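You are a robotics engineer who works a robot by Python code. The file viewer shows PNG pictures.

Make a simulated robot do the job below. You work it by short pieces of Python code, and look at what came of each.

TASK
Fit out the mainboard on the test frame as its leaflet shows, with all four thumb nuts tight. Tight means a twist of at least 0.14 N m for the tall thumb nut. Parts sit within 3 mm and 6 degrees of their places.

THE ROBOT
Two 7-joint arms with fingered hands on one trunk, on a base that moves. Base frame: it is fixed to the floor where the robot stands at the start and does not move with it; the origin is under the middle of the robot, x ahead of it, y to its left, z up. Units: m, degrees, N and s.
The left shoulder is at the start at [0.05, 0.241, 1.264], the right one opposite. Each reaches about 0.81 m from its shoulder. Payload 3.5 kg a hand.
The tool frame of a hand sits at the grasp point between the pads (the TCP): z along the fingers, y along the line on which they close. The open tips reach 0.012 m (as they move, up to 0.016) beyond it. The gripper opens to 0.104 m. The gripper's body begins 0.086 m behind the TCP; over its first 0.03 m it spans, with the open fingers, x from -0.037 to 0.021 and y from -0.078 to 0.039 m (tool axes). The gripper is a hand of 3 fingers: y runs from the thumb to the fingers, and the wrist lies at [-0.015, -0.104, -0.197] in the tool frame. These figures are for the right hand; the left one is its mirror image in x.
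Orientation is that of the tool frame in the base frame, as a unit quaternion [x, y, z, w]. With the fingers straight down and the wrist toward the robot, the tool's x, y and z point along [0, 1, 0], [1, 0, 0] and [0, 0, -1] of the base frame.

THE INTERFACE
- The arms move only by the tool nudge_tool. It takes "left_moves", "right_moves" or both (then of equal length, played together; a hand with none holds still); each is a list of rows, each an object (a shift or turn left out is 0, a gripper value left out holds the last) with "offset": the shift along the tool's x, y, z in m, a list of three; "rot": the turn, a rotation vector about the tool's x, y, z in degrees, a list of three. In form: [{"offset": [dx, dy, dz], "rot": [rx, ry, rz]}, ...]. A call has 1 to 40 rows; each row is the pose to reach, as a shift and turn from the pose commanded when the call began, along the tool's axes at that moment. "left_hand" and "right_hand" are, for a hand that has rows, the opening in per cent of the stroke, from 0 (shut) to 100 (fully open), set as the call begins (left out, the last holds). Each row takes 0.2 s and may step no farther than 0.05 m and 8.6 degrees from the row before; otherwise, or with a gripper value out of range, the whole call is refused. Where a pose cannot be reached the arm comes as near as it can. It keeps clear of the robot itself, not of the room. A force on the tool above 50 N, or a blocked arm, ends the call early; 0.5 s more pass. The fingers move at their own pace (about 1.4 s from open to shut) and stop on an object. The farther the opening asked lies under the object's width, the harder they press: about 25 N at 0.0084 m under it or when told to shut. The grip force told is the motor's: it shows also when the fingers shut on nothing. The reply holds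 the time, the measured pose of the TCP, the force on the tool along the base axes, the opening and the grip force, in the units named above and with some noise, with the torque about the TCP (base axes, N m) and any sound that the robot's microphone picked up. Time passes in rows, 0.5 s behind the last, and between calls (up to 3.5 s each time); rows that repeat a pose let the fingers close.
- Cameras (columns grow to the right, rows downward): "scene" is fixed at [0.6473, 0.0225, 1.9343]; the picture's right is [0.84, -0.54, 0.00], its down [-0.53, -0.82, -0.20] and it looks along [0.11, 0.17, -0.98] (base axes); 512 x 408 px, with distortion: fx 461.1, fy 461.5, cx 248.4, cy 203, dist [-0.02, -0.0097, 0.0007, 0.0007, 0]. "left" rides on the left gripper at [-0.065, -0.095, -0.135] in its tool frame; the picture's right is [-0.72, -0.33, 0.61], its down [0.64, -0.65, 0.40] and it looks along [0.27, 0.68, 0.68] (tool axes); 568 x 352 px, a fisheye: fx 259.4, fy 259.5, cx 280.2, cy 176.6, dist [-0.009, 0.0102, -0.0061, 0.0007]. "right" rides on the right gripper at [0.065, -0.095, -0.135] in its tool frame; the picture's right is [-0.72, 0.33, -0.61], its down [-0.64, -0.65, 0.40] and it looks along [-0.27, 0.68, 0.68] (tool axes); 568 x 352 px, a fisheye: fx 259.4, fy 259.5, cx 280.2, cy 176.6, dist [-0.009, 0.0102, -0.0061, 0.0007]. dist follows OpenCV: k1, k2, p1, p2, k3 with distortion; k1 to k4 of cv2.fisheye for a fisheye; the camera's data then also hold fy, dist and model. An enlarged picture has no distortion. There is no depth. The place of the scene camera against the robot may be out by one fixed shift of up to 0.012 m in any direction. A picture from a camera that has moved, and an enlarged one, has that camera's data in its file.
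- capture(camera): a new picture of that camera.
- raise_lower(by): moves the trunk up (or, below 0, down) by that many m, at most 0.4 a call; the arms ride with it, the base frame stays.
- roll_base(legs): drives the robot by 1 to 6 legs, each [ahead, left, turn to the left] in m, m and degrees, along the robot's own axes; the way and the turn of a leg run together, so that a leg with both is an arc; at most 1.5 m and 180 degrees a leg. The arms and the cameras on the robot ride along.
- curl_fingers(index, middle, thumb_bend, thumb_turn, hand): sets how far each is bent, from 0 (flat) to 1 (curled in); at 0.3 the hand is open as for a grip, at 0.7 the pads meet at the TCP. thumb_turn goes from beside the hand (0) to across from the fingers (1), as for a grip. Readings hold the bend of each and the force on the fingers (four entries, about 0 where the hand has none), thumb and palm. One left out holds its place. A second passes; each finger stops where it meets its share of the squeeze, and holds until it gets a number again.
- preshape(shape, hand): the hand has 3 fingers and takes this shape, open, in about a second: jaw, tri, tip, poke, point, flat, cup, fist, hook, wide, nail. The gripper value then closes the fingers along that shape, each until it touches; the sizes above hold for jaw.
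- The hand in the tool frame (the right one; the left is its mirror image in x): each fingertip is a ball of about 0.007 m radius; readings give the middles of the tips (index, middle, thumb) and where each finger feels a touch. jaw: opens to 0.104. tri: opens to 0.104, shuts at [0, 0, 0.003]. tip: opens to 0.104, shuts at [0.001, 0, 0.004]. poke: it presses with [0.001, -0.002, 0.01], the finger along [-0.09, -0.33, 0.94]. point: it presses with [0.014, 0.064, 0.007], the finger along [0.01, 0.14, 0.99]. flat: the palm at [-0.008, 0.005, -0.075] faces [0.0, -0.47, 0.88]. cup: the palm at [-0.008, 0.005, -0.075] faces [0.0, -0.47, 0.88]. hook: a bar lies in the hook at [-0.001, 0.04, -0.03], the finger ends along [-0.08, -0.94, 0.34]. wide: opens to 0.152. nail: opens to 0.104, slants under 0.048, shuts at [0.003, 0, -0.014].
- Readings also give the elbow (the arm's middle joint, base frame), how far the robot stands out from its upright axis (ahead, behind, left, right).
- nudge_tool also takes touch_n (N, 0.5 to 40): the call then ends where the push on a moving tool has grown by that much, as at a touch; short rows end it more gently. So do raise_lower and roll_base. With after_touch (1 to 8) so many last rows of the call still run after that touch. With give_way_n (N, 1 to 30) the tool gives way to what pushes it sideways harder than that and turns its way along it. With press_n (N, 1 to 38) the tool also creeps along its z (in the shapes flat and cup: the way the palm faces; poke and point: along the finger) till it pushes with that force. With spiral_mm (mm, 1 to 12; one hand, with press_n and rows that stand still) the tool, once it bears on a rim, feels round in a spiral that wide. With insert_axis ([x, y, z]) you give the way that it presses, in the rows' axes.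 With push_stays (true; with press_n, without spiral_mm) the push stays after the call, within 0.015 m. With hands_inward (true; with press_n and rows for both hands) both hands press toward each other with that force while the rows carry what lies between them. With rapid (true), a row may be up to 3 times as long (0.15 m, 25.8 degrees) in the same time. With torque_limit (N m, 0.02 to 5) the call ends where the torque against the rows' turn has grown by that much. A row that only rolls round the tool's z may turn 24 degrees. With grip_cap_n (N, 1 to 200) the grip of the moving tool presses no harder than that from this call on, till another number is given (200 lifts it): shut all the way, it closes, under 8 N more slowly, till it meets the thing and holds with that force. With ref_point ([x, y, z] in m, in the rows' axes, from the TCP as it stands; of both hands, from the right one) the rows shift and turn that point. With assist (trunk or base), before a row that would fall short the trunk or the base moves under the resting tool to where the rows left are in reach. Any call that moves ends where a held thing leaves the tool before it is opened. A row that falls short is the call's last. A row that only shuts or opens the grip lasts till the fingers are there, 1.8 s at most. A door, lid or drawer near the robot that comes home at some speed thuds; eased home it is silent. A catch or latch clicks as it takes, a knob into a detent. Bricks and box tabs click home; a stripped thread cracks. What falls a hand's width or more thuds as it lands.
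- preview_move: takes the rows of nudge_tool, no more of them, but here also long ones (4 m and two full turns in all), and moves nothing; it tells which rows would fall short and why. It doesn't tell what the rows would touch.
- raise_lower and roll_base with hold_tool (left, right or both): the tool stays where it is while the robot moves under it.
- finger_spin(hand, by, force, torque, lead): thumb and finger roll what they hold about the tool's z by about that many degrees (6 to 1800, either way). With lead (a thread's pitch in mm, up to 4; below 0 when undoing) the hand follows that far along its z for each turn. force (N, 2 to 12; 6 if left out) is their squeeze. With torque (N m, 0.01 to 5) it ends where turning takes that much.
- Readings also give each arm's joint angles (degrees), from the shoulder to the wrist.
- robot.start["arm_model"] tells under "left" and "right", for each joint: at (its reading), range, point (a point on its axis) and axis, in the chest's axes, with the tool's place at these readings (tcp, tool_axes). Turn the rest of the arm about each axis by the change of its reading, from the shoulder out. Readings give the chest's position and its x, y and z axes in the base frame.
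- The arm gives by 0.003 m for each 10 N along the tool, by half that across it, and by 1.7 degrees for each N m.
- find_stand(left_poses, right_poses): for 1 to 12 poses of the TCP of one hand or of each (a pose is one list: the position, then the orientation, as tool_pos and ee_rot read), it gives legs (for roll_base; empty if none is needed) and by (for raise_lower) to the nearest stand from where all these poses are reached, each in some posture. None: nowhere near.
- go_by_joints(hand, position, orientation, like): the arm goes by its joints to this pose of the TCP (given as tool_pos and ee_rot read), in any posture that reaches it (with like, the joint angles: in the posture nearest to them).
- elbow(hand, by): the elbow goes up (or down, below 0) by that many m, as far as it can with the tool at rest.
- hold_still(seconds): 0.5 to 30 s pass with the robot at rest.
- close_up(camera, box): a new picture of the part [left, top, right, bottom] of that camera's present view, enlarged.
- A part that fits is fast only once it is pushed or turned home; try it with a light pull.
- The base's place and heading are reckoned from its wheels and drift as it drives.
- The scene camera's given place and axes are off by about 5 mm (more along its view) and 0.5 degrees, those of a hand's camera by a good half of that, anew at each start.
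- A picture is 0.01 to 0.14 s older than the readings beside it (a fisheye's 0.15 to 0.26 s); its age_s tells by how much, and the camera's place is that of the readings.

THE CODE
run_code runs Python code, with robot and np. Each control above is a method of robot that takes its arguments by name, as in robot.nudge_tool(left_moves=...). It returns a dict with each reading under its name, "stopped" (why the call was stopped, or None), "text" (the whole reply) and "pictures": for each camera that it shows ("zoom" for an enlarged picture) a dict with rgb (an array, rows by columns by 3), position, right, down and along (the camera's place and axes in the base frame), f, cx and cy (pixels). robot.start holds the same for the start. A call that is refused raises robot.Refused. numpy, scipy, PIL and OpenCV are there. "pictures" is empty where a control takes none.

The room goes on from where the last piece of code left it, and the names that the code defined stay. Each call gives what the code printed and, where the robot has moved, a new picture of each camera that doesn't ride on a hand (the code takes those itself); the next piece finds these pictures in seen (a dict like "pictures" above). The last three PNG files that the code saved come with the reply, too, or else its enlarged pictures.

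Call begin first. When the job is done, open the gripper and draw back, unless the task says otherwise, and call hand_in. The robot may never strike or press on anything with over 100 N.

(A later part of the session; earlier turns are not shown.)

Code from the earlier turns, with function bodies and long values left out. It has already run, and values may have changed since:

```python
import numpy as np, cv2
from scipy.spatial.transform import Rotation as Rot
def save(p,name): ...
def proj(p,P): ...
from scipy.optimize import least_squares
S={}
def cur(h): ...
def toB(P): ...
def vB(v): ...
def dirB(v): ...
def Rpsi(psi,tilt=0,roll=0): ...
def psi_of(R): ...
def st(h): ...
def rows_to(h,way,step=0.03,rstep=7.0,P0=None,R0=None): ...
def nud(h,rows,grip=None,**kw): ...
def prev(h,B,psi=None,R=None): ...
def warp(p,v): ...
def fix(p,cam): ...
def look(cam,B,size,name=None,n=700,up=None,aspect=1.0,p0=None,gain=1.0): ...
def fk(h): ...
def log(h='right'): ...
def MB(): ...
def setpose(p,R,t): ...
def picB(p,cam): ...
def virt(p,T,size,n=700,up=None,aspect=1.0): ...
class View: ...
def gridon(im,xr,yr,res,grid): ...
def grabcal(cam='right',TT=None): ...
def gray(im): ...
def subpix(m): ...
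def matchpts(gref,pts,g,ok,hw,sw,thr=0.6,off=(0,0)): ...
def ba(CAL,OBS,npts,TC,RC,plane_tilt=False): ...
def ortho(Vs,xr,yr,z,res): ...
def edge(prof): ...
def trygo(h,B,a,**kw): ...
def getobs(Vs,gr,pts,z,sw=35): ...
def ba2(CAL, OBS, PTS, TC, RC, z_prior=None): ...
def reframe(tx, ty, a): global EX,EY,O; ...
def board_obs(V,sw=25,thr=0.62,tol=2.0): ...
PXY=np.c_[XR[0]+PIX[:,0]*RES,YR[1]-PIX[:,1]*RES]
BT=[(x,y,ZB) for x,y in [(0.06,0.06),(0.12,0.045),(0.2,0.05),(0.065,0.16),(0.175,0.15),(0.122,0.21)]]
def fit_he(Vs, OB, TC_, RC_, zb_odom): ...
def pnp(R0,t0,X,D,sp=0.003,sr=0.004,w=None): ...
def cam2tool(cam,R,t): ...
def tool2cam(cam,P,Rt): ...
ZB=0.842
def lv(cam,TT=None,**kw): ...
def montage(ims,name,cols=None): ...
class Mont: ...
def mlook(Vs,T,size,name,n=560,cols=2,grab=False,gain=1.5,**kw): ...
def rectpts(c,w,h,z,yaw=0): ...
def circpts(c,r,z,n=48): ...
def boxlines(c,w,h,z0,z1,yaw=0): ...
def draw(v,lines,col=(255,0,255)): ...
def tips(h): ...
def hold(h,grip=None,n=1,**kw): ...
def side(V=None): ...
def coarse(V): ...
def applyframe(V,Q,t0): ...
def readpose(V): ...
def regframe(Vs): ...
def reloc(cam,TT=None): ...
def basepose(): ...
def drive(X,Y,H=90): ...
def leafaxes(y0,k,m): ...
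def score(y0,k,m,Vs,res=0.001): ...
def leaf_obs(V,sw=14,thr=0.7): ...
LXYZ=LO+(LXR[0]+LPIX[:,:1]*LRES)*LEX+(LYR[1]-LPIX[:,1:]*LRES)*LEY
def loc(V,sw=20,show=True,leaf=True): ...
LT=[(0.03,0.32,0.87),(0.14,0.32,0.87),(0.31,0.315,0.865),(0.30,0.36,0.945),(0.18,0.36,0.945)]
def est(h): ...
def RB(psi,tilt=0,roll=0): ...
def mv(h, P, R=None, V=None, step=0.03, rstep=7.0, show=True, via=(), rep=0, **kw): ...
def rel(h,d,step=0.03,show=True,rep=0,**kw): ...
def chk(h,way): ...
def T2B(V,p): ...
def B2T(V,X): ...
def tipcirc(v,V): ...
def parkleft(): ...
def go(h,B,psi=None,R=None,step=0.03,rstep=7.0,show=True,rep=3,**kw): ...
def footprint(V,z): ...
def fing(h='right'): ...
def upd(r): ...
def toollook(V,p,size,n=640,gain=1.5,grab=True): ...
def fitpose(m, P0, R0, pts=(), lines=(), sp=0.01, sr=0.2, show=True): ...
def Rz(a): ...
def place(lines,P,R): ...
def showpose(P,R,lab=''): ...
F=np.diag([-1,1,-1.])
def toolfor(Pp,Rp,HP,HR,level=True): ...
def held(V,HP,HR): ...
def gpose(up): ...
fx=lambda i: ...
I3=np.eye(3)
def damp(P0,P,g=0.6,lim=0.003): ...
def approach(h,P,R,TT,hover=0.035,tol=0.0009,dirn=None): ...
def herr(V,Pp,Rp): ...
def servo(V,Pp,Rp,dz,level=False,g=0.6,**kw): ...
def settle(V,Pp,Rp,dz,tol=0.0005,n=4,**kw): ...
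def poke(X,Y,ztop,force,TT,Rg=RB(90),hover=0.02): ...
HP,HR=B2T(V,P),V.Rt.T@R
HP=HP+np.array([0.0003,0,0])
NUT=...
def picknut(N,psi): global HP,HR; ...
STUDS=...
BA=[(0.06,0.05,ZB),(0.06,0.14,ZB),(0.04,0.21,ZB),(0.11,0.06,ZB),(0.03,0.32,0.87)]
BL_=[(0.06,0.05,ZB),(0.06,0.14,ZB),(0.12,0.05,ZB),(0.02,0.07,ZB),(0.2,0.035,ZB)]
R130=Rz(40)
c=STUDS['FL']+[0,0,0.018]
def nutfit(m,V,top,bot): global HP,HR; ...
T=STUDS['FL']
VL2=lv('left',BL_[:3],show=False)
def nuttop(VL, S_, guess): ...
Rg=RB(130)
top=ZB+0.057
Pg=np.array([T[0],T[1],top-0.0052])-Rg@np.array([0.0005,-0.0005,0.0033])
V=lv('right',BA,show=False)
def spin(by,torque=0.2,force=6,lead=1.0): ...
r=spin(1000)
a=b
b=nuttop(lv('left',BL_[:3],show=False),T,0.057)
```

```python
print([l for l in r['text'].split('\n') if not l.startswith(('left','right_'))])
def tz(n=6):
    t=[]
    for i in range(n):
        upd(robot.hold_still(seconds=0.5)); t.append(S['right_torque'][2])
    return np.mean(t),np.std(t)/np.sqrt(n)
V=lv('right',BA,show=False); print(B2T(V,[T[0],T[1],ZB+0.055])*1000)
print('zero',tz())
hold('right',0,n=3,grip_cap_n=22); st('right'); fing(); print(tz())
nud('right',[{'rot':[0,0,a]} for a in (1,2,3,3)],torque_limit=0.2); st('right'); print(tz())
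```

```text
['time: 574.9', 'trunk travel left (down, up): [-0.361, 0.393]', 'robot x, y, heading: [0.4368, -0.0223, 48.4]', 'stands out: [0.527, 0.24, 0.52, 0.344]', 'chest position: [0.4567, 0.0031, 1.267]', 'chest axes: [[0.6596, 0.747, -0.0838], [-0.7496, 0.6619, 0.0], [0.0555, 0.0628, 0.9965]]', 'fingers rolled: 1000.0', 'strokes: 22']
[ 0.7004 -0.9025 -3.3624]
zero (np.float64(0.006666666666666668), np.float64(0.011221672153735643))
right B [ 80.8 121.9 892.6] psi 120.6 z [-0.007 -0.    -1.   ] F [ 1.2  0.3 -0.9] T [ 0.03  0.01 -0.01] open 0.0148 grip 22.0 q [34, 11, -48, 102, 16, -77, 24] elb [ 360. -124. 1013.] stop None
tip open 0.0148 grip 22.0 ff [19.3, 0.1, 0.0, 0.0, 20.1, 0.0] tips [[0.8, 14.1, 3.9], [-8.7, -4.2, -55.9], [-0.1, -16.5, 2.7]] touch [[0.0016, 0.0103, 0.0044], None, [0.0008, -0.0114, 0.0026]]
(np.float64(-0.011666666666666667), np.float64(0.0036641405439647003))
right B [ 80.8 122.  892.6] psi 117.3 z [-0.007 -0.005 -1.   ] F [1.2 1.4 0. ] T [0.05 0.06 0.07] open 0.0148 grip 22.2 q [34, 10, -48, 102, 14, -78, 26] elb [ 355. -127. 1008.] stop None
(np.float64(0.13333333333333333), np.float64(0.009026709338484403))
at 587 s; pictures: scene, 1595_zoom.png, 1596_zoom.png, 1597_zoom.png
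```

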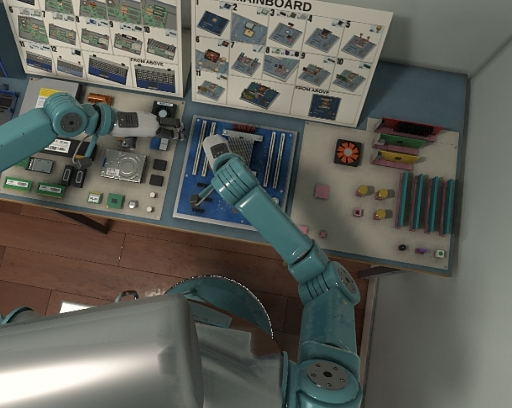

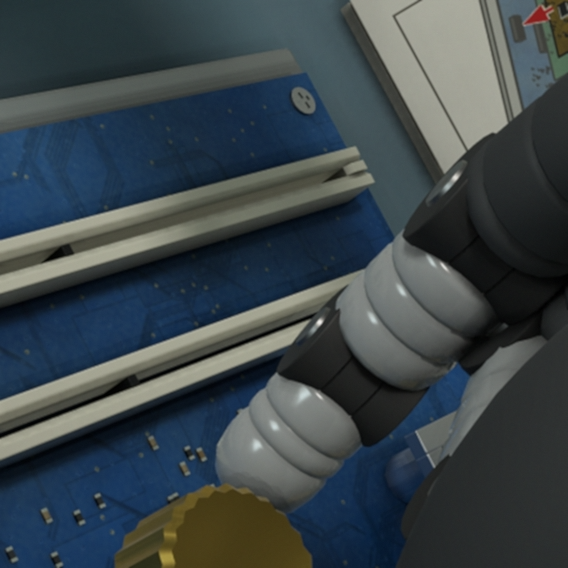

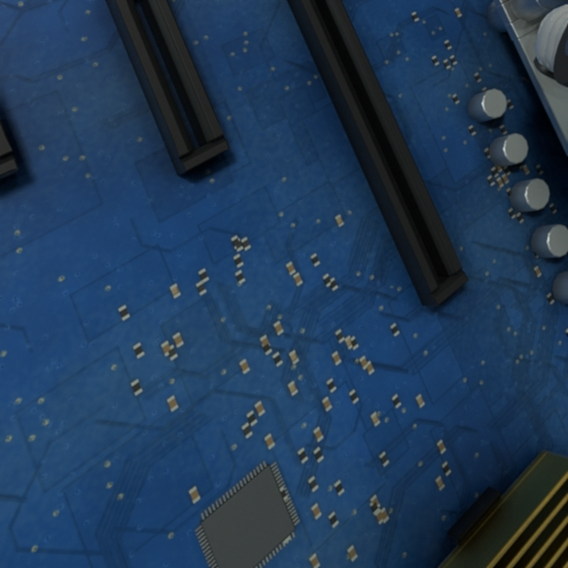

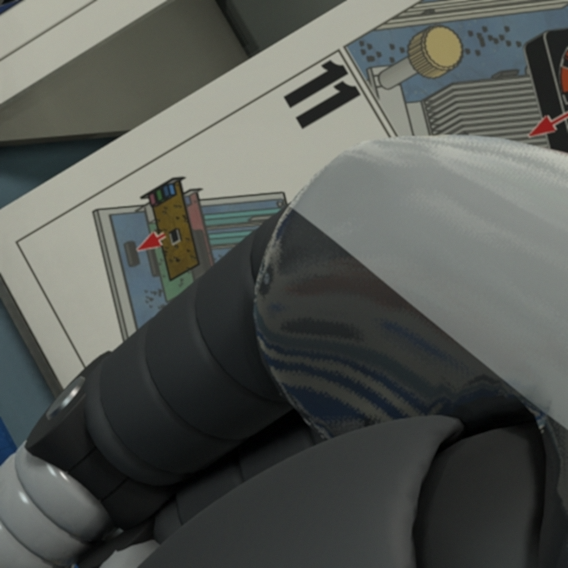

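```python
def headpic(VL,S_,n=420):
    return VL.look(S_+[0,0,0.03],0.035,n=n,gain=1.4,up=np.array([0,0,1.]))
VL=lv('left',BL_[:3],show=False); ims=[headpic(VL,T)]
for i in range(6):
    nud('right',[{'rot':[0,0,0.75]},{'rot':[0,0,1.5]}]); t,s=tz(); print(round(psi_of(cur('right')[1]),1),round(t,3),round(s,3),S['right_opening'],S['right_grasp_force'])
    V_=View('left'); V_.setpose(VL.R,VL.t); ims.append(headpic(V_,T))
    if t>0.195: break
fing(); Mont(ims,'a.png',4)
```

```text
116.4 0.155 0.006 0.0152 21.7
114.6 0.138 0.005 0.0152 22.7
113.1 0.122 0.005 0.0152 21.8
111.8 0.145 0.006 0.0151 21.5
110.3 0.177 0.009 0.0146 21.9
108.8 0.183 0.014 0.0145 22.2
tip open 0.0145 grip 22.2 ff [20.9, 0.0, 0.0, 0.1, 22.2, 0.1] tips [[0.6, 14.0, 3.5], [-8.4, -3.4, -59.4], [0.8, -16.0, 2.0]] touch [[0.0005, 0.0104, 0.0044], None, [0.0023, -0.011, 0.0033]]
at 609 s; pictures: scene, a.png
```

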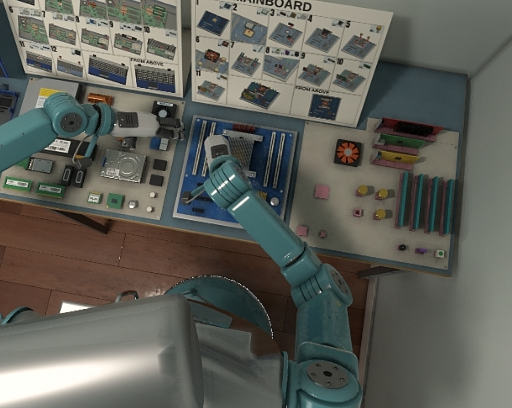

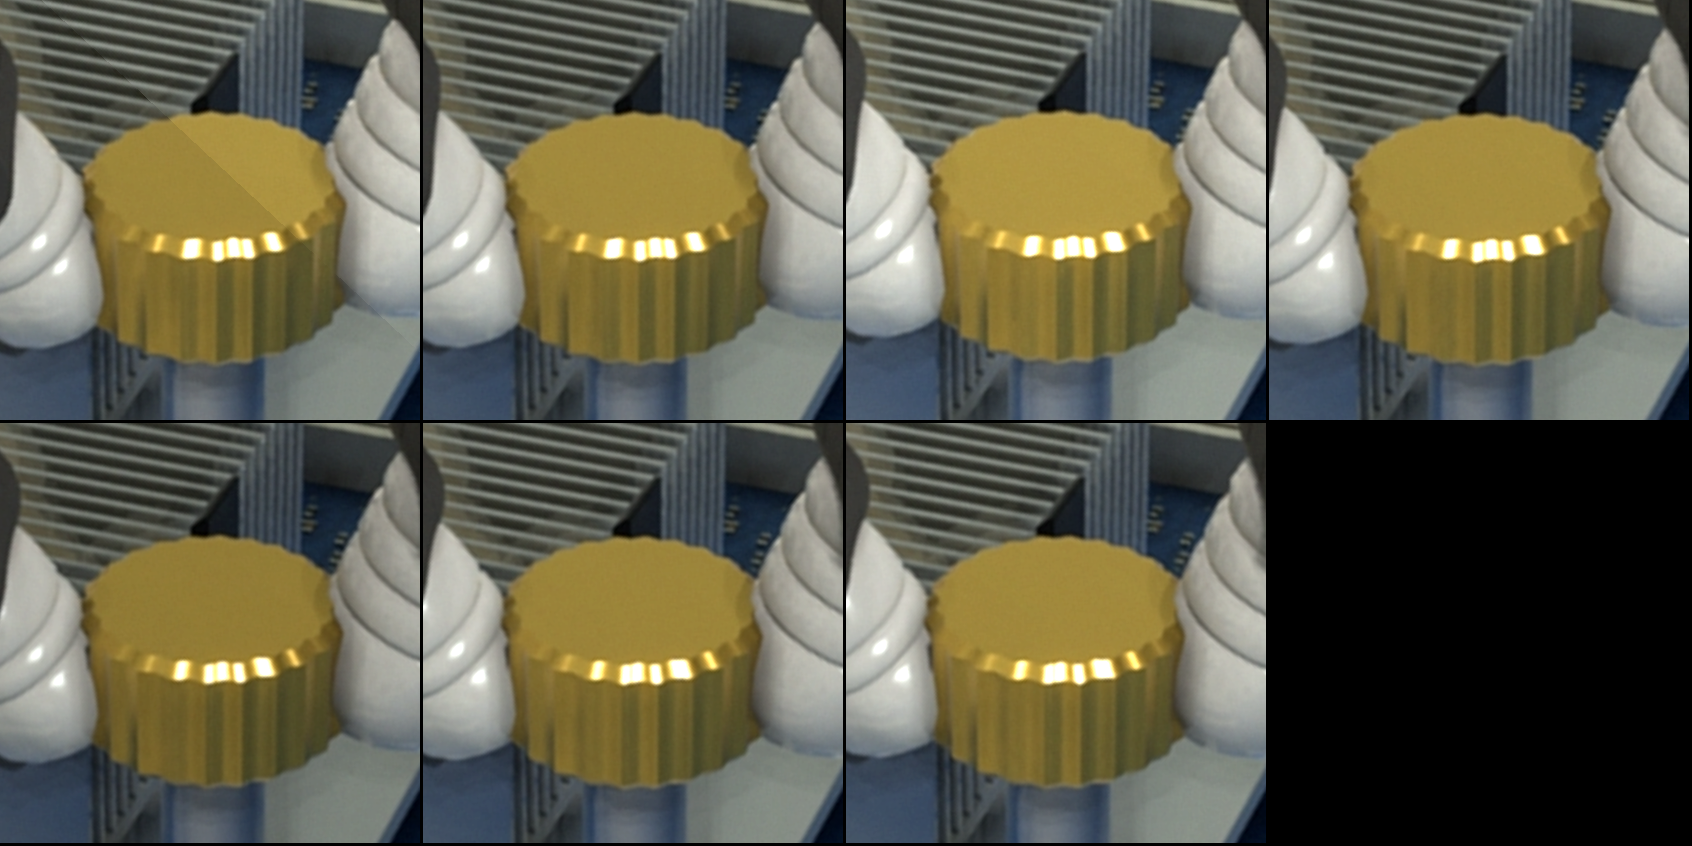

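```python
for i in range(4):
    nud('right',[{'rot':[0,0,1]},{'rot':[0,0,2]}]); t,s=tz(8); print(round(psi_of(cur('right')[1]),1),round(t,3),round(s,3),S['right_opening'],S['right_grasp_force'])
    if t>0.197: break
fing()
hold('right',31,n=2); print('zero',tz(8)); rel('right',(0,0,0.05),step=0.012,rep=0)
TQ={'FL':t}
save(nuttop(lv('left',BL_[:3],show=False),T,0.055),'a.png')
```

```text
106.7 0.155 0.007 0.0145 21.5
104.6 0.161 0.003 0.0144 22.2
103.0 0.174 0.004 0.0144 22.0
100.4 0.194 0.008 0.0145 22.2
tip open 0.0145 grip 22.2 ff [19.8, 0.0, 0.0, 0.1, 23.6, 0.0] tips [[0.6, 14.0, 3.5], [-8.4, -3.4, -59.4], [0.1, -15.7, 3.0]] touch [[0.0001, 0.0101, 0.0044], None, [0.0009, -0.0126, 0.0035]]
zero (np.float64(0.0125), np.float64(0.005796011559684814))
right B [ 80.8 122.  943. ] psi 100.3 z [-0.004 -0.006 -1.   ] F [-0.7 -0.2  0.1] T [ 0.02  0.03 -0.02] open 0.0313 grip 0.0 q [37, 6, -49, 106, 4, -95, 42] elb [ 327. -113. 1018.] stop None
at 636 s; pictures: scene, a.png
```

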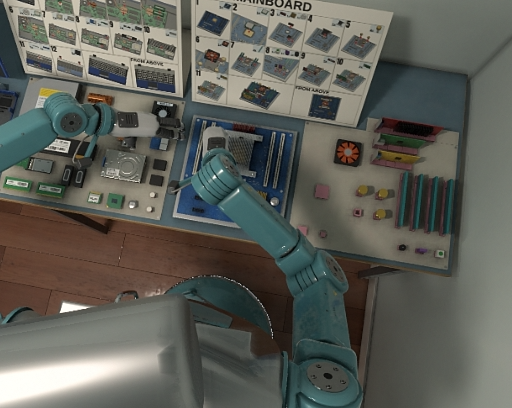

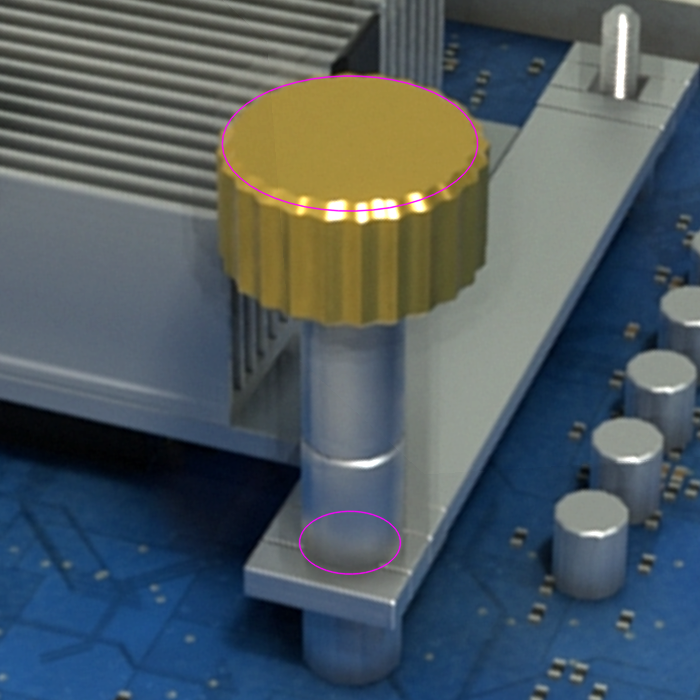

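```python
parkleft()
NM=[circpts((0,0),0.0103,0.042),circpts((0,0),0.0115,0.031),circpts((0,0),0.0045,0.012),circpts((0,0),0.0045,0.0)]
def picknut(N,psi):
    global HP,HR
    N=N*[1,1,0]+[0,0,0.8646]
    Rg=RB(psi); Pg=N-[0,0,0.0058]-Rg@np.array([0.0005,-0.0005,0.0035])
    mv('right',Pg+[0,0,0.085],Rg,step=0.03,rep=0,show=False)
    MA=[BT[1],(0.2,0.03,ZB),(0.18,0.17,ZB),LT[2],LT[1],LT[3]]
    V=approach('right',Pg,Rg,MA,hover=0.03,tol=0.0008)
    hold('right',0,n=4,grip_cap_n=8); fing()
    Vg=lv('right',MA); HP,HR=B2T(Vg,N-[0,0,0.042]),Vg.Rt.T@Rz(psi-90); showpose(HP,F@HR)
    rel('right',(0,0,0.045),step=0.006,rep=0,touch_n=6,show=False); rel('right',(0,0,0.04),step=0.02,rep=0); fing()
def overstud(k,psi,TT,dz=0.012):
    global BA,T,RN
    BA=TT; T=STUDS[k]; RN=Rz(psi-90)
    go('right',(T[0],T[1],0.95),psi,step=0.025,show=False)
    V=lv('right',BA)
    V=servo(V,T,RN,dz,step=0.008,touch_n=2)
    b=toollook(V,(0.0,0,0.018),0.06,n=900,gain=1.4); draw(b,place(NM,*held(V,HP,HR)))
    return V,Mont([b],'a.png',1)
picknut(NUT['BL'],95)
V,m=overstud('BR',100,[(0.06,0.14,ZB),(0.18,0.17,ZB),(0.06,0.2,ZB),(0.13,0.08,ZB),(0.03,0.32,0.87),(0.13,0.32,0.87)])
```

```text
left B [-154.6   57.4 1040.7] psi 70.2 z [ 0.001  0.004 -1.   ] F [ 0.1 -0.1 -0.3] T [-0.01  0.04  0.  ] open 0.1036 grip 0.1 q [73, 73, -73, 138, 56, -66, 49] elb [-440. -189. 1233.] stop None
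err [ 1.1 -0.8 -0.5] True None
err [-0.1 -1.1 -0. ] True None
err [-0.   0.  -0.2] True None
right B [425.2 125.7 862.9] psi 94.7 z [ 0.003 -0.003 -1.   ] F [0.6 0.2 0.2] T [ 0.02 -0.01  0.01] open 0.0313 grip 0.1 q [10, 49, -17, 106, 35, -59, 23] elb [ 544. -238. 1063.] stop None
tip open 0.0149 grip 7.8 ff [7.8, 0.0, 0.0, 0.0, 7.6, 0.0] tips [[0.7, 13.7, 4.1], [-9.7, -3.0, -56.7], [-0.3, -17.2, 3.4]] touch [[0.0008, 0.0096, 0.0041], None, [0.001, -0.0121, 0.0032]]
loc right [54, 65] rms 0.10 sd [0.18 0.13 0.22] tcp [426.68 126.72 862.31] vs read [ 0.5  0.9 -1. ] rot [ 0.01  0.06 -0.08]
 [ 0.43 -0.52 39.71] rxyz [0.11 0.29 0.23]
right B [428.3 127.1 947.8] psi 94.7 z [ 0.003 -0.003 -1.   ] F [-0.2  0.6 -0.6] T [0.01 0.05 0.01] open 0.0149 grip 8.0 q [16, 55, -13, 116, 42, -71, 26] elb [ 566. -228. 1092.] stop None
tip open 0.0149 grip 8.0 ff [7.6, 0.1, 0.0, 0.0, 7.6, 0.0] tips [[0.7, 13.7, 4.1], [-7.9, -3.3, -57.5], [-0.3, -17.2, 3.4]] touch [[-0.0006, 0.0105, 0.004], None, [0.0009, -0.0121, 0.0031]]
loc right [288, 122] rms 0.19 sd [0.1  0.08 0.04] tcp [160.5  212.12 951.4 ] vs read [-0.5 -0.7  0.2] rot [-0.04  0.09  0.03]
held err [ 2.25 -0.63 10.76] rot [ 0.27 -0.09  0.27] F [-0.2 -0.6  0.2] None True
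at 658 s; pictures: scene, a.png
```

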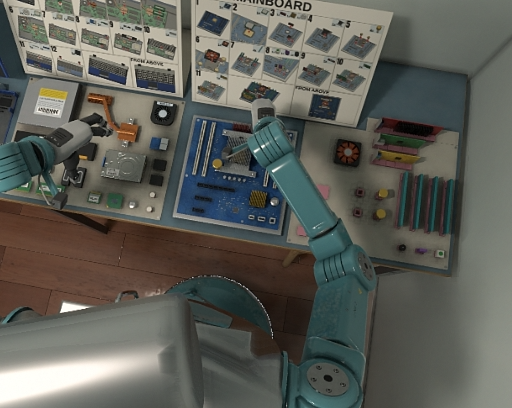

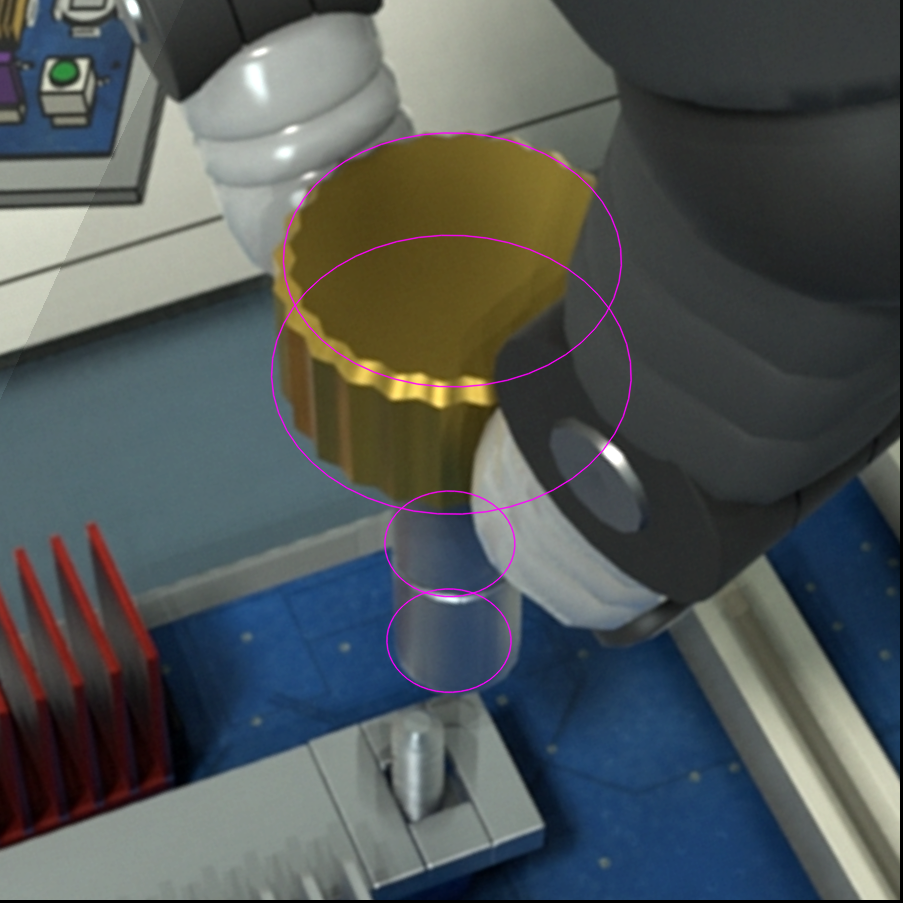

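```python
def nutmono(m,V,dtop,dbot):
    global HP,HR
    P0,R0=held(V,HP,HR); v=m.vs[0]
    t=proj(v,P0+R0@[0,0,0.042])+dtop; b=proj(v,P0)+dbot
    P,R=fitpose(m,P0+R0@[0,0,0.037],R0,pts=[((0,0,0.005),tuple(t)),((0,0,-0.037),tuple(b))],sp=(0.001,0.001,0.0003),sr=(0.06,0.06,0.001),show=False)
    HP,HR=B2T(V,P-R@[0,0,0.037]),V.Rt.T@R; showpose(HP,F@HR,'bottom in hand')
def setnut(V):
    V=servo(V,T,RN,0.004,touch_n=2,g=0.8)
    V=settle(V,T,RN,0.002,tol=0.0006)
    V=servo(V,T,RN,-0.002,g=0.4,step=0.001,touch_n=2)
    hold('right',n=7,press_n=3); st('right')
    V=lv('right',BA,show=False); e=herr(V,T,RN)
    return V,e
def square(psi,top):
    hold('right',27,n=2,grip_cap_n=200)
    Rg=RB(psi); Pg=np.array([T[0],T[1],top-0.0057])-Rg@np.array([0.0005,-0.0005,0.0033])
    V=lv('right',BA,show=False)
    mv('right',damp(V.P,Pg,0.7),Rg,V,step=0.003,rep=2,show=False); V=lv('right',BA,show=False); print('sq',((V.P-Pg)*1000).round(1))
    if np.abs(V.P-Pg).max()>0.001:
        mv('right',damp(V.P,Pg,0.5),Rg,V,step=0.003,rep=2,show=False); V=lv('right',BA,show=False); print('sq',((V.P-Pg)*1000).round(1))
    return V
def nutpic(V,n=600):
    b=V.look(T+[0,0,0.012],0.06,n=n,gain=1.4,up=np.array([0,0,1.])); draw(b,place(NM,np.array([T[0],T[1],ZB+0.013]),I3),(0,255,0)); return b
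nutmono(m,V,(-1,-1),(8,2))
V,e=setnut(V); ims=[nutpic(V)]
if e[2]<-0.0045:
    V=square(100,ZB+0.058); spin(1120)
    V=lv('right',BA,show=False); ims.append(nutpic(V))
Mont(ims,'a.png')
```

```text
bottom in hand [ 0.04 -0.99 39.71] rxyz [-0.65 -0.25  0.24]
held err [0.23 0.51 3.53] rot [-0.06  0.07 -0.24] F [-0.1  0.   0.5] None True
held err [-0.23  0.14  3.31] rot [-0.09  0.12  0.27] F [ 1.8 -0.  -0.6] None True
held err [0.08 0.32 2.22] rot [-0.08  0.06  0.24] F [-1.2  0.6 -0.5] None True
held err [-0.79 -1.03 -1.82] rot [-0.02 -0.24 -0.03] F [-0.6  1.4  0.8] None True
right B [164.1 214.6 896.9] psi 99.6 z [-0.004  0.013 -1.   ] F [0.3 2.  3.5] T [ 0.05  0.   -0.02] open 0.0156 grip 8.3 q [40, 14, -43, 89, 13, -75, 34] elb [ 374.  -98. 1034.] stop None
held err [-0.42 -0.34 -6.74] rot [ 0.13 -0.16 -0.03] F [0.3 2.  3.5] None True
sq [ 0.1 -0.5 -2. ]
sq [ 0.1 -0.6 -0.5]
right B [164.9 214.4 894.5] psi 99.7 z [-0.003  0.001 -1.   ] F [-0.4  0.7 -0.4] T [0.01 0.03 0.01] open 0.0265 grip 0.0 q [41, 14, -42, 89, 14, -75, 33] elb [ 373.  -97. 1036.] stop None
{'fingers rolled': 1118.0, 'strokes': 27}
at 722 s; pictures: scene, a.png
```

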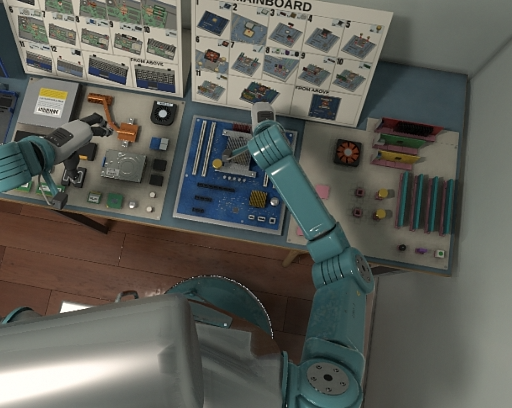

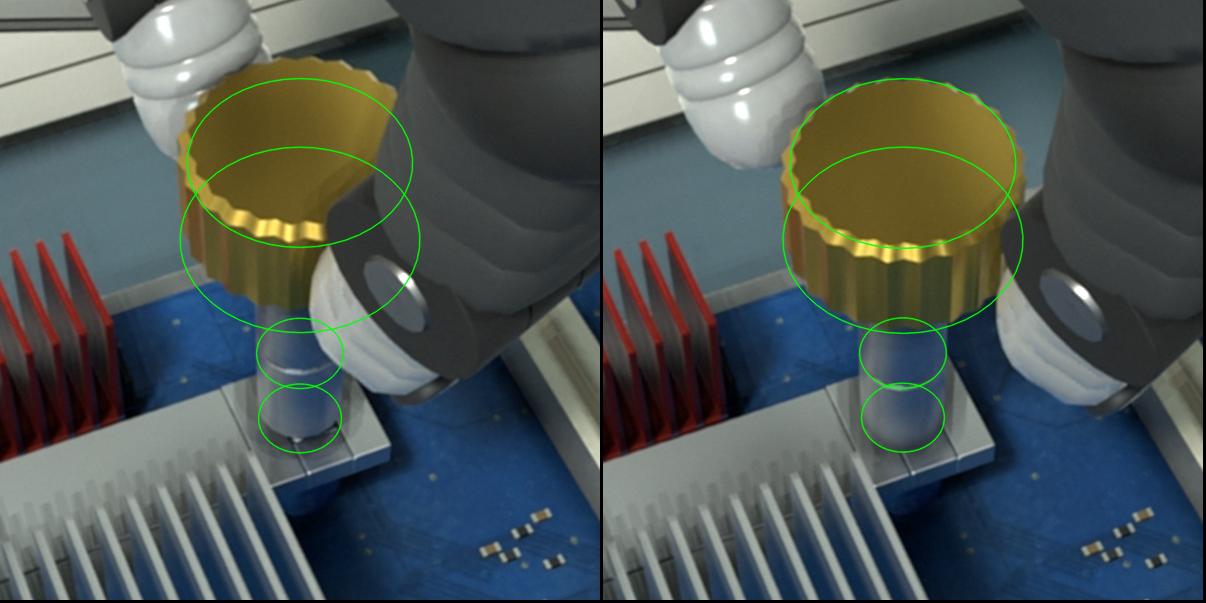

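```python
def tighten(psi0,target=0.2,maxturn=48):
    hold('right',31,n=2,grip_cap_n=200)
    Rg=RB(psi0); Pg=np.array([T[0],T[1],ZB+0.055-0.0057])-Rg@np.array([0.0005,-0.0008,0.0033])
    V=lv('right',BA,show=False); mv('right',Pg,Rg,V,step=0.003,rep=2,show=False)
    for i in range(3):
        V=lv('right',BA,show=False)
        if np.abs(V.P-Pg).max()<0.0009: break
        mv('right',damp(V.P,Pg,0.5),Rg,V,step=0.003,rep=2,show=False)
    print('sq',((V.P-Pg)*1000).round(1),V.loc)
    hold('right',0,n=3,grip_cap_n=22); fing(); L=[]; turned=0
    while turned<maxturn:
        d=6 if (not L or L[-1]<0.11) else 3
        r=nud('right',[{'rot':[0,0,a]} for a in np.arange(1,d+.1,1.0).tolist()]); turned+=d
        t,s=tz(5); L.append(t)
        if len(L)>=3 and np.mean(L[-3:])>target-0.008 or t>target+0.04: break
    print('turned',turned,np.round(L,3),S['right_opening']); 
    hold('right',31,n=2,grip_cap_n=200); return L
L=tighten(125)
V=lv('right',BA,show=False); save(nutpic(V),'a.png')
```

```text
sq [0.3 0.5 0.1] True
tip open 0.0163 grip 21.7 ff [20.5, 0.0, 0.0, 0.0, 20.6, 0.0] tips [[0.7, 12.8, 4.6], [-9.0, -3.1, -55.0], [-0.1, -15.8, 1.7]] touch [[0.0015, 0.01, 0.0043], None, [0.0001, -0.0121, 0.0028]]
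turned 48 [0.046 0.066 0.086 0.044 0.066 0.088 0.09  0.1  ] 0.0149
at 763 s; pictures: scene, a.png
```

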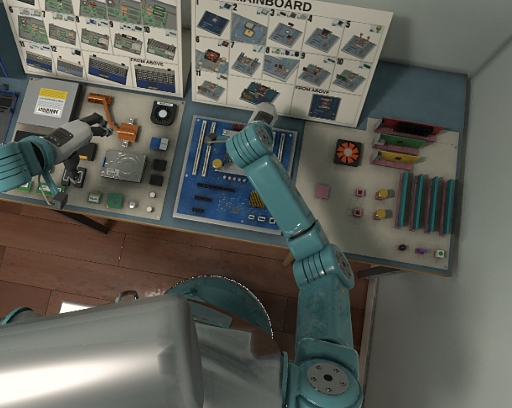

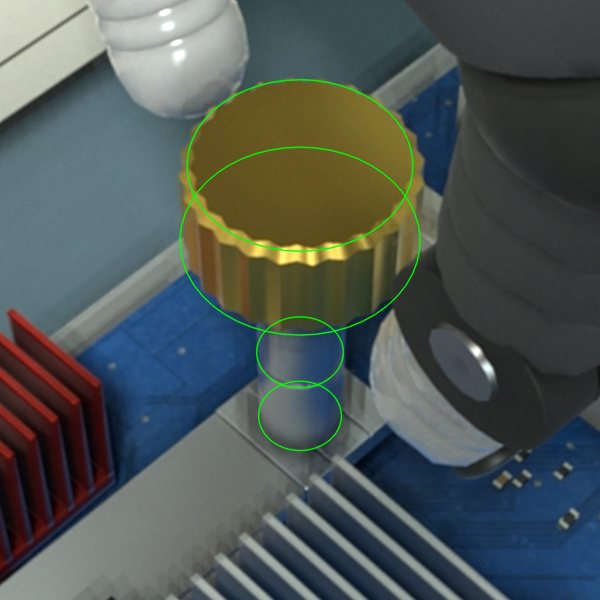

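```python
def tighten_all(psi0,target=0.2,n=4):
    for k in range(n):
        L=tighten(psi0,target)
        if len(L)>=3 and np.mean(L[-3:])>target-0.008 or L[-1]>target+0.04: break
    return L
L=tighten_all(125,n=3); TQ['BR']=np.mean(L[-3:])
V=lv('right',BA,show=False); save(nutpic(V),'a.png')
```

```text
sq [0.  1.  0.2] True
tip open 0.0172 grip 22.0 ff [19.1, 0.0, 0.1, 0.1, 19.0, 0.1] tips [[0.2, 13.6, 2.3], [-8.2, -2.9, -52.7], [0.2, -16.9, 3.8]] touch [[0.0012, 0.0102, 0.0022], None, [0.0011, -0.012, 0.0034]]
turned 48 [-0.01   0.11   0.098  0.118  0.084  0.14   0.132  0.126  0.116  0.13   0.136  0.144] 0.0159
sq [-0.1 -0.  -0.3] True
tip open 0.0166 grip 9.7 ff [10.4, 0.0, 0.1, 0.0, 10.6, 0.1] tips [[0.0, 14.5, 3.9], [-7.8, -4.0, -56.3], [-0.1, -16.9, 3.4]] touch [[-0.0001, 0.0104, 0.0035], None, [0.0, -0.0113, 0.0034]]
turned 48 [0.038 0.096 0.168 0.12  0.12  0.136 0.146 0.156 0.134 0.204 0.174 0.148 0.158] 0.0144
sq [0.2 0.5 0.1] True
tip open 0.0144 grip 9.8 ff [19.3, 0.1, 0.0, 0.1, 19.0, 0.0] tips [[0.3, 12.9, 3.9], [-7.8, -2.2, -53.9], [0.8, -16.7, 3.5]] touch [[-0.0005, 0.0087, 0.0042], None, [-0.0001, -0.0128, 0.0039]]
turned 48 [0.014 0.054 0.056 0.066 0.078 0.054 0.032 0.04 ] 0.0
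at 906 s; pictures: scene, a.png
```

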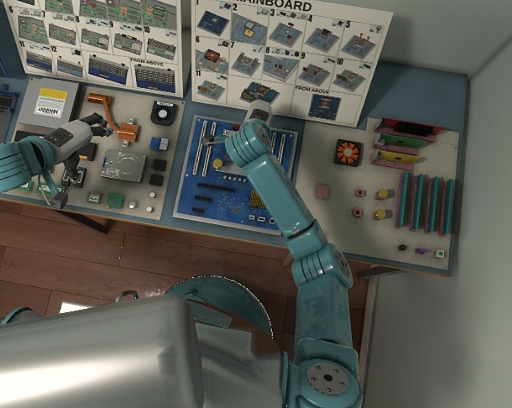

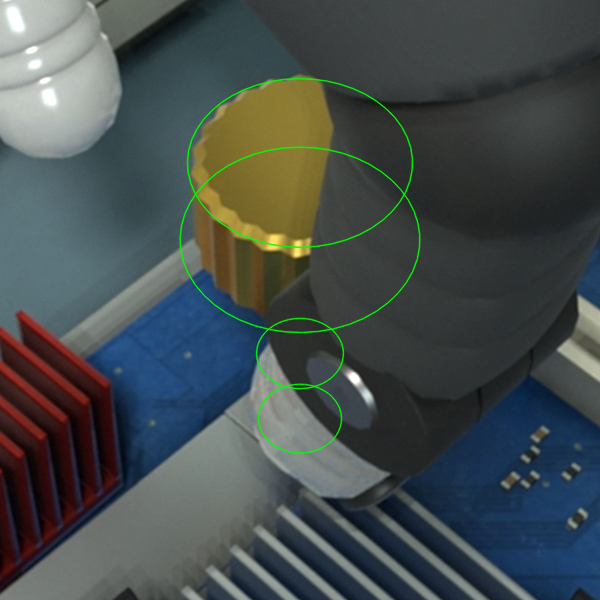

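```python
st('right'); fing(); print(V.loc,V.P*1000,B2T(V,[T[0],T[1],ZB+0.055])*1000)
b=toollook(V,(0,0,0.0),0.12,n=800); save(b,'a.png')
```

```text
right B [153.6 218.2 895.7] psi 80.5 z [-0.019  0.007 -1.   ] F [ 0.3 -0.   0.5] T [ 0.01 -0.01  0.  ] open 0.0308 grip 0.1 q [40, 6, -42, 85, 0, -83, 50] elb [ 331.  -94. 1030.] stop None
tip open 0.0308 grip 0.1 ff [0.0, 0.0, 0.0, 0.0, 0.0, 0.0] tips [[-0.1, 23.1, 3.7], [-9.1, -4.0, -47.1], [0.3, -24.3, 3.4]] touch None
True [153.5594 217.6808 896.2928] [-10.959   -2.4299  -0.9911]
at 906 s; pictures: a.png
```

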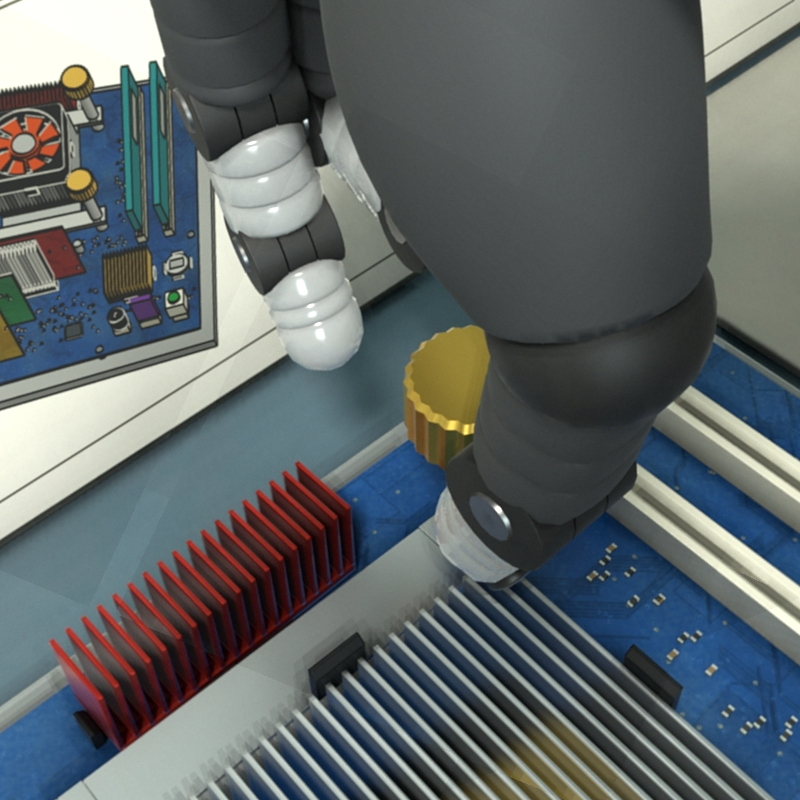

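```python
rel('right',(0,0,0.035),step=0.01,rep=1)
upd(robot.preshape(shape='tri',hand='right')); hold('right',32,n=2); fing()
go('right',(0.175,0.205,0.93),100)
V=lv('right',BA); a=nutpic(V)
go('right',(0.215,0.215,0.93),125)
V2=lv('right',BA); Mont([a,nutpic(V2)],'a.png')
```

```text
right B [155.5 216.2 930.1] psi 80.7 z [-0.014  0.006 -1.   ] F [ 0.3 -1.2 -0.2] T [-0.01 -0.01  0.  ] open 0.0308 grip 0.1 q [42, 6, -40, 89, 1, -89, 49] elb [ 334.  -88. 1038.] stop None
tri open 0.0332 grip 0.1 ff [0.0, 0.0, 0.0, 0.0, 0.0, 0.0] tips [[8.1, 23.9, 3.8], [-9.0, 23.9, 3.2], [-0.2, -23.5, 2.9]] touch None
right B [176.9 205.2 932.5] psi 100.1 z [ 0.     0.004 -1.   ] F [-0.5  0.1  0. ] T [ 0.01 -0.   -0.04] open 0.0334 grip 0.1 q [42, 16, -40, 96, 17, -82, 32] elb [ 386.  -97. 1042.] stop None
loc right [272, 124] rms 1.13 sd [0.11 0.09 0.05] tcp [177.55 206.28 932.42] vs read [ 0.3  0.8 -0.7] rot [-0.22  0.49  0.15]
right B [214.1 215.7 929.5] psi 125.1 z [ 0.001 -0.007 -1.   ] F [-0.4 -0.3  0. ] T [0.02 0.01 0.01] open 0.0334 grip 0.0 q [45, 25, -38, 90, 43, -70, 1] elb [ 431.  -91. 1064.] stop None
loc right [216, 107] rms 0.96 sd [0.12 0.09 0.08] tcp [214.76 217.3  929.6 ] vs read [ 0.4  1.8 -0.8] rot [-0.1   0.17  0.07]
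at 913 s; pictures: scene, a.png
```

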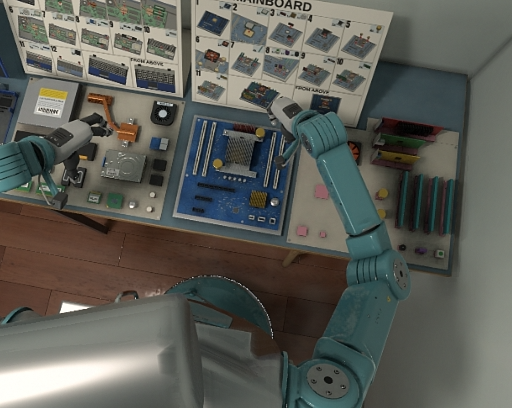

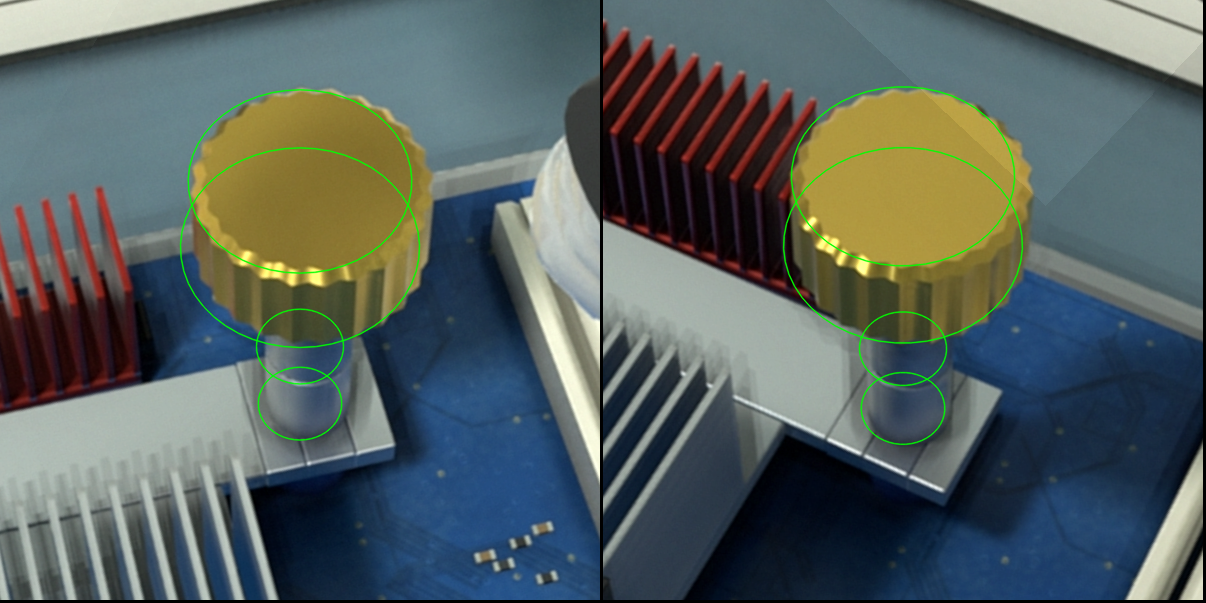

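```python
def boardshift(Vs):
    # fit the board's planar shift against the leaflet + readings
    data=[]
    for V in Vs:
        o=board_obs(V,25); l=leaf_obs(V,14); R0,t0=tool2cam(V.cam,*readpose(V)); data.append((o,l,R0,t0))
    def f(x):
        c,s=np.cos(x[2]),np.sin(x[2]); e=[]
        for k,(o,l,R0,t0) in enumerate(data):
            d=x[3+6*k:9+6*k]; R=Rot.from_rotvec(d[3:]).as_matrix()@R0; t=t0+d[:3]
            X=np.c_[(PXY[o[0]]-0.122)@np.array([[c,s],[-s,c]])+0.122+x[:2],np.full(len(o[0]),ZB)]; X=np.vstack([X,LXYZ[l[0]]]); D=np.vstack([o[1],l[1]])
            cc=(X-t)@R; cc/=np.linalg.norm(cc,axis=1)[:,None]; e+=[((cc-D)/0.0008).ravel(),d[:3]/0.0012,d[3:]/0.002]
        return np.concatenate(e)
    s=least_squares(f,np.zeros(3+6*len(Vs)),x_scale=0.001,loss='soft_l1'); print('board shift mm',s.x[:2]*1000,'deg',np.degrees(s.x[2]),'rms',s.fun.std()*0.8,'cam',(s.x[3:].reshape(-1,6)[:,:3]*1000).round(1)); return s.x[:3]
go('right',(0.24,0.11,0.95),90)
V3=lv('right',BT+LT)
x=boardshift([V,V2,V3])
```

```text
right B [240.2 106.8 948.3] psi 90.0 z [-0.003  0.003 -1.   ] F [-0.9 -0.  -0.5] T [-0.   -0.03 -0.02] open 0.0334 grip 0.1 q [28, 28, -36, 124, 13, -96, 45] elb [ 451. -160. 1022.] stop None
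loc right [314, 271] rms 0.95 sd [0.08 0.06 0.08] tcp [240.74 107.38 949.12] vs read [0.3 0.3 0. ] rot [-0.01  0.06 -0.04]
board shift mm [ 0.8165 -0.0325] deg -0.3659806771361551 rms 0.19398322668534623 cam [[ 0.6  0.2  0. ]
 [ 1.1  1.1 -0.8]
 [ 0.4  0.1  0. ]]
at 915 s; pictures: scene, 2254_zoom.png, 2255_zoom.png, 2256_zoom.png
```

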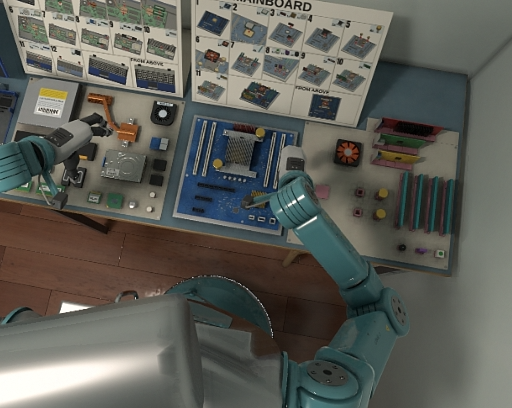

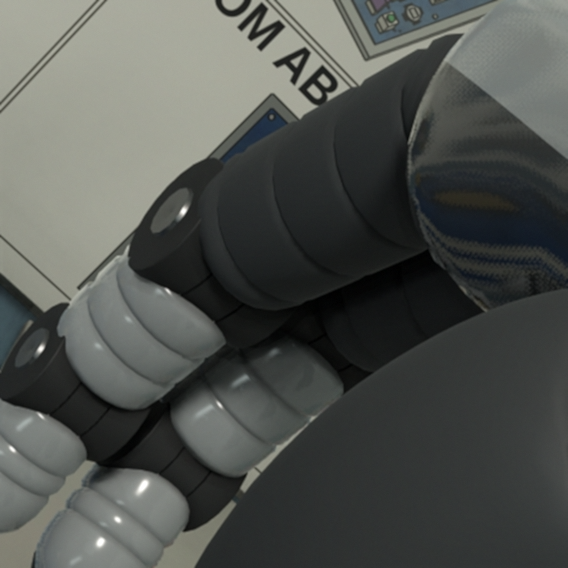

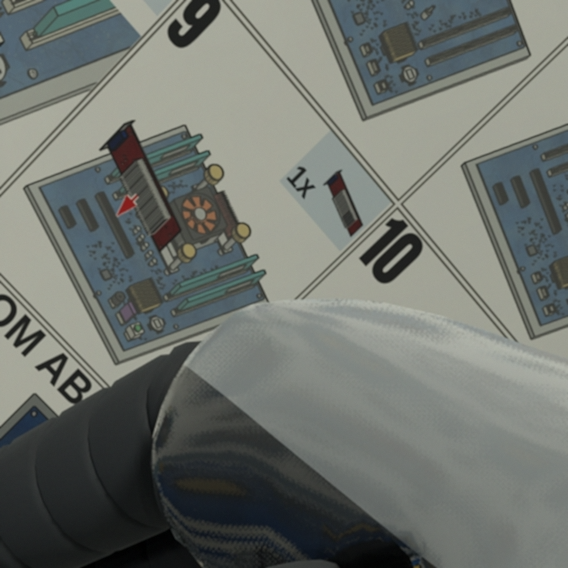

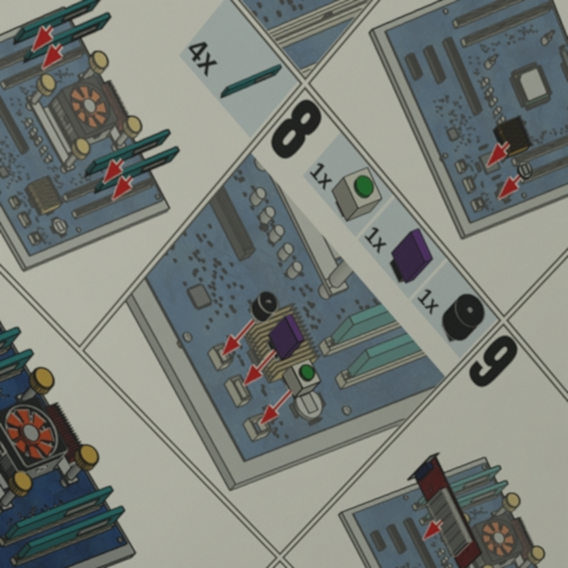

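```python
PXY0=PXY.copy(); BS=np.zeros(3)
def OB(P):
    P=np.array(P,float); c,s=np.cos(BS[2]),np.sin(BS[2]); Q=P.copy(); Q[...,:2]=(P[...,:2]-0.122)@np.array([[c,s],[-s,c]])+0.122+BS[:2]; return Q
def OR(a=0): return Rz(a+np.degrees(BS[2]))
def setshift(Vs):
    global PXY,BS
    PXY=PXY0; BS=boardshift(Vs); PXY=OB(PXY0)
    for V in Vs: loc(V)
setshift([V,V2,V3])
def tighten(psi0,target=0.2,maxturn=45,cap=18):
    Rg=RB(psi0); Pg=np.array([T[0],T[1],ZB+0.055-0.006])-Rg@np.array([-0.0003,-0.0003,0.0033])
    V=lv('right',BA,show=False)
    if V.P[2]>Pg[2]+0.008:
        mv('right',Pg+[0,0,0.022],Rg,V,step=0.02,rep=2,show=False); V=lv('right',BA,show=False)
    mv('right',damp(V.P,Pg),Rg,V,step=0.004,rep=2,show=False,touch_n=3)
    for i in range(4):
        V=lv('right',BA,show=False)
        if np.abs(V.P-Pg).max()<0.0009 or i==3: break
        mv('right',damp(V.P,Pg,0.5),Rg,V,step=0.003,rep=2,show=False)
    print('sq',((V.P-Pg)*1000).round(1),V.loc)
    hold('right',0,n=4,grip_cap_n=cap); fing(); print('F',vB(S['right_ft_force'])); L=[]; turned=0; done=False
    while turned<maxturn:
        d=6 if (len(L)<1 or L[-1]<0.12) else 3
        r=nud('right',[{'rot':[0,0,a]} for a in np.arange(1,d+.1,1.0).tolist()]); turned+=d
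        if r['stopped'] or S['right_opening']<0.010: print('STOP',r['stopped'],S['right_opening']); done=True; break
        t,s=tz(4); L.append(t)
        if len(L)>=4 and np.mean(L[-4:])>target-0.005 or t>target+0.06: done=True; break
    print('turned',turned,np.round(L,3),S['right_opening'],S['right_grasp_force'],vB(S['right_ft_force']).round(1)); 
    hold('right',32,n=2,grip_cap_n=200); return L,done
T=OB(STUDS['BR'])
L,done=tighten(125)
V=lv('right',BA); save(nutpic(V),'a.png')
```

```text
board shift mm [ 0.8165 -0.0325] deg -0.3659806771361551 rms 0.19398322668534623 cam [[ 0.6  0.2  0. ]
 [ 1.1  1.1 -0.8]
 [ 0.4  0.1  0. ]]
loc right [272, 124] rms 0.18 sd [0.09 0.07 0.04] tcp [177.48 205.67 933.04] vs read [ 0.2  0.2 -0.1] rot [-0.01  0.08  0.08]
loc right [223, 107] rms 0.26 sd [0.1  0.08 0.07] tcp [215.19 216.77 929.75] vs read [ 0.8  1.3 -0.7] rot [0.07 0.1  0.04]
loc right [315, 269] rms 0.15 sd [0.07 0.05 0.06] tcp [240.95 107.21 949.17] vs read [0.6 0.1 0.1] rot [ 0.04 -0.03 -0.04]
sq [0.2 0.3 0.8] True
tri open 0.0153 grip 13.0 ff [5.1, 6.5, 0.0, 0.0, 12.1, 0.1] tips [[9.1, 13.4, 4.3], [-9.0, 12.6, 4.0], [0.3, -15.3, 2.8]] touch [[0.0061, 0.0093, 0.0041], [-0.0047, 0.0096, 0.0045], [0.0006, -0.0113, 0.0024]]
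F [ 0.0892 -0.996  -0.8   ]
turned 39 [0.032 0.088 0.173 0.222 0.205 0.165 0.178 0.198 0.195 0.215] 0.0133 17.8 [ 1.1 -1.3  0. ]
loc right [245, 123] rms 0.29 sd [0.06 0.05 0.03] tcp [165.71 213.75 893.4 ] vs read [-0.8 -0.2 -0.7] rot [ 0.07 -0.06 -0.05]
at 953 s; pictures: scene, a.png
```

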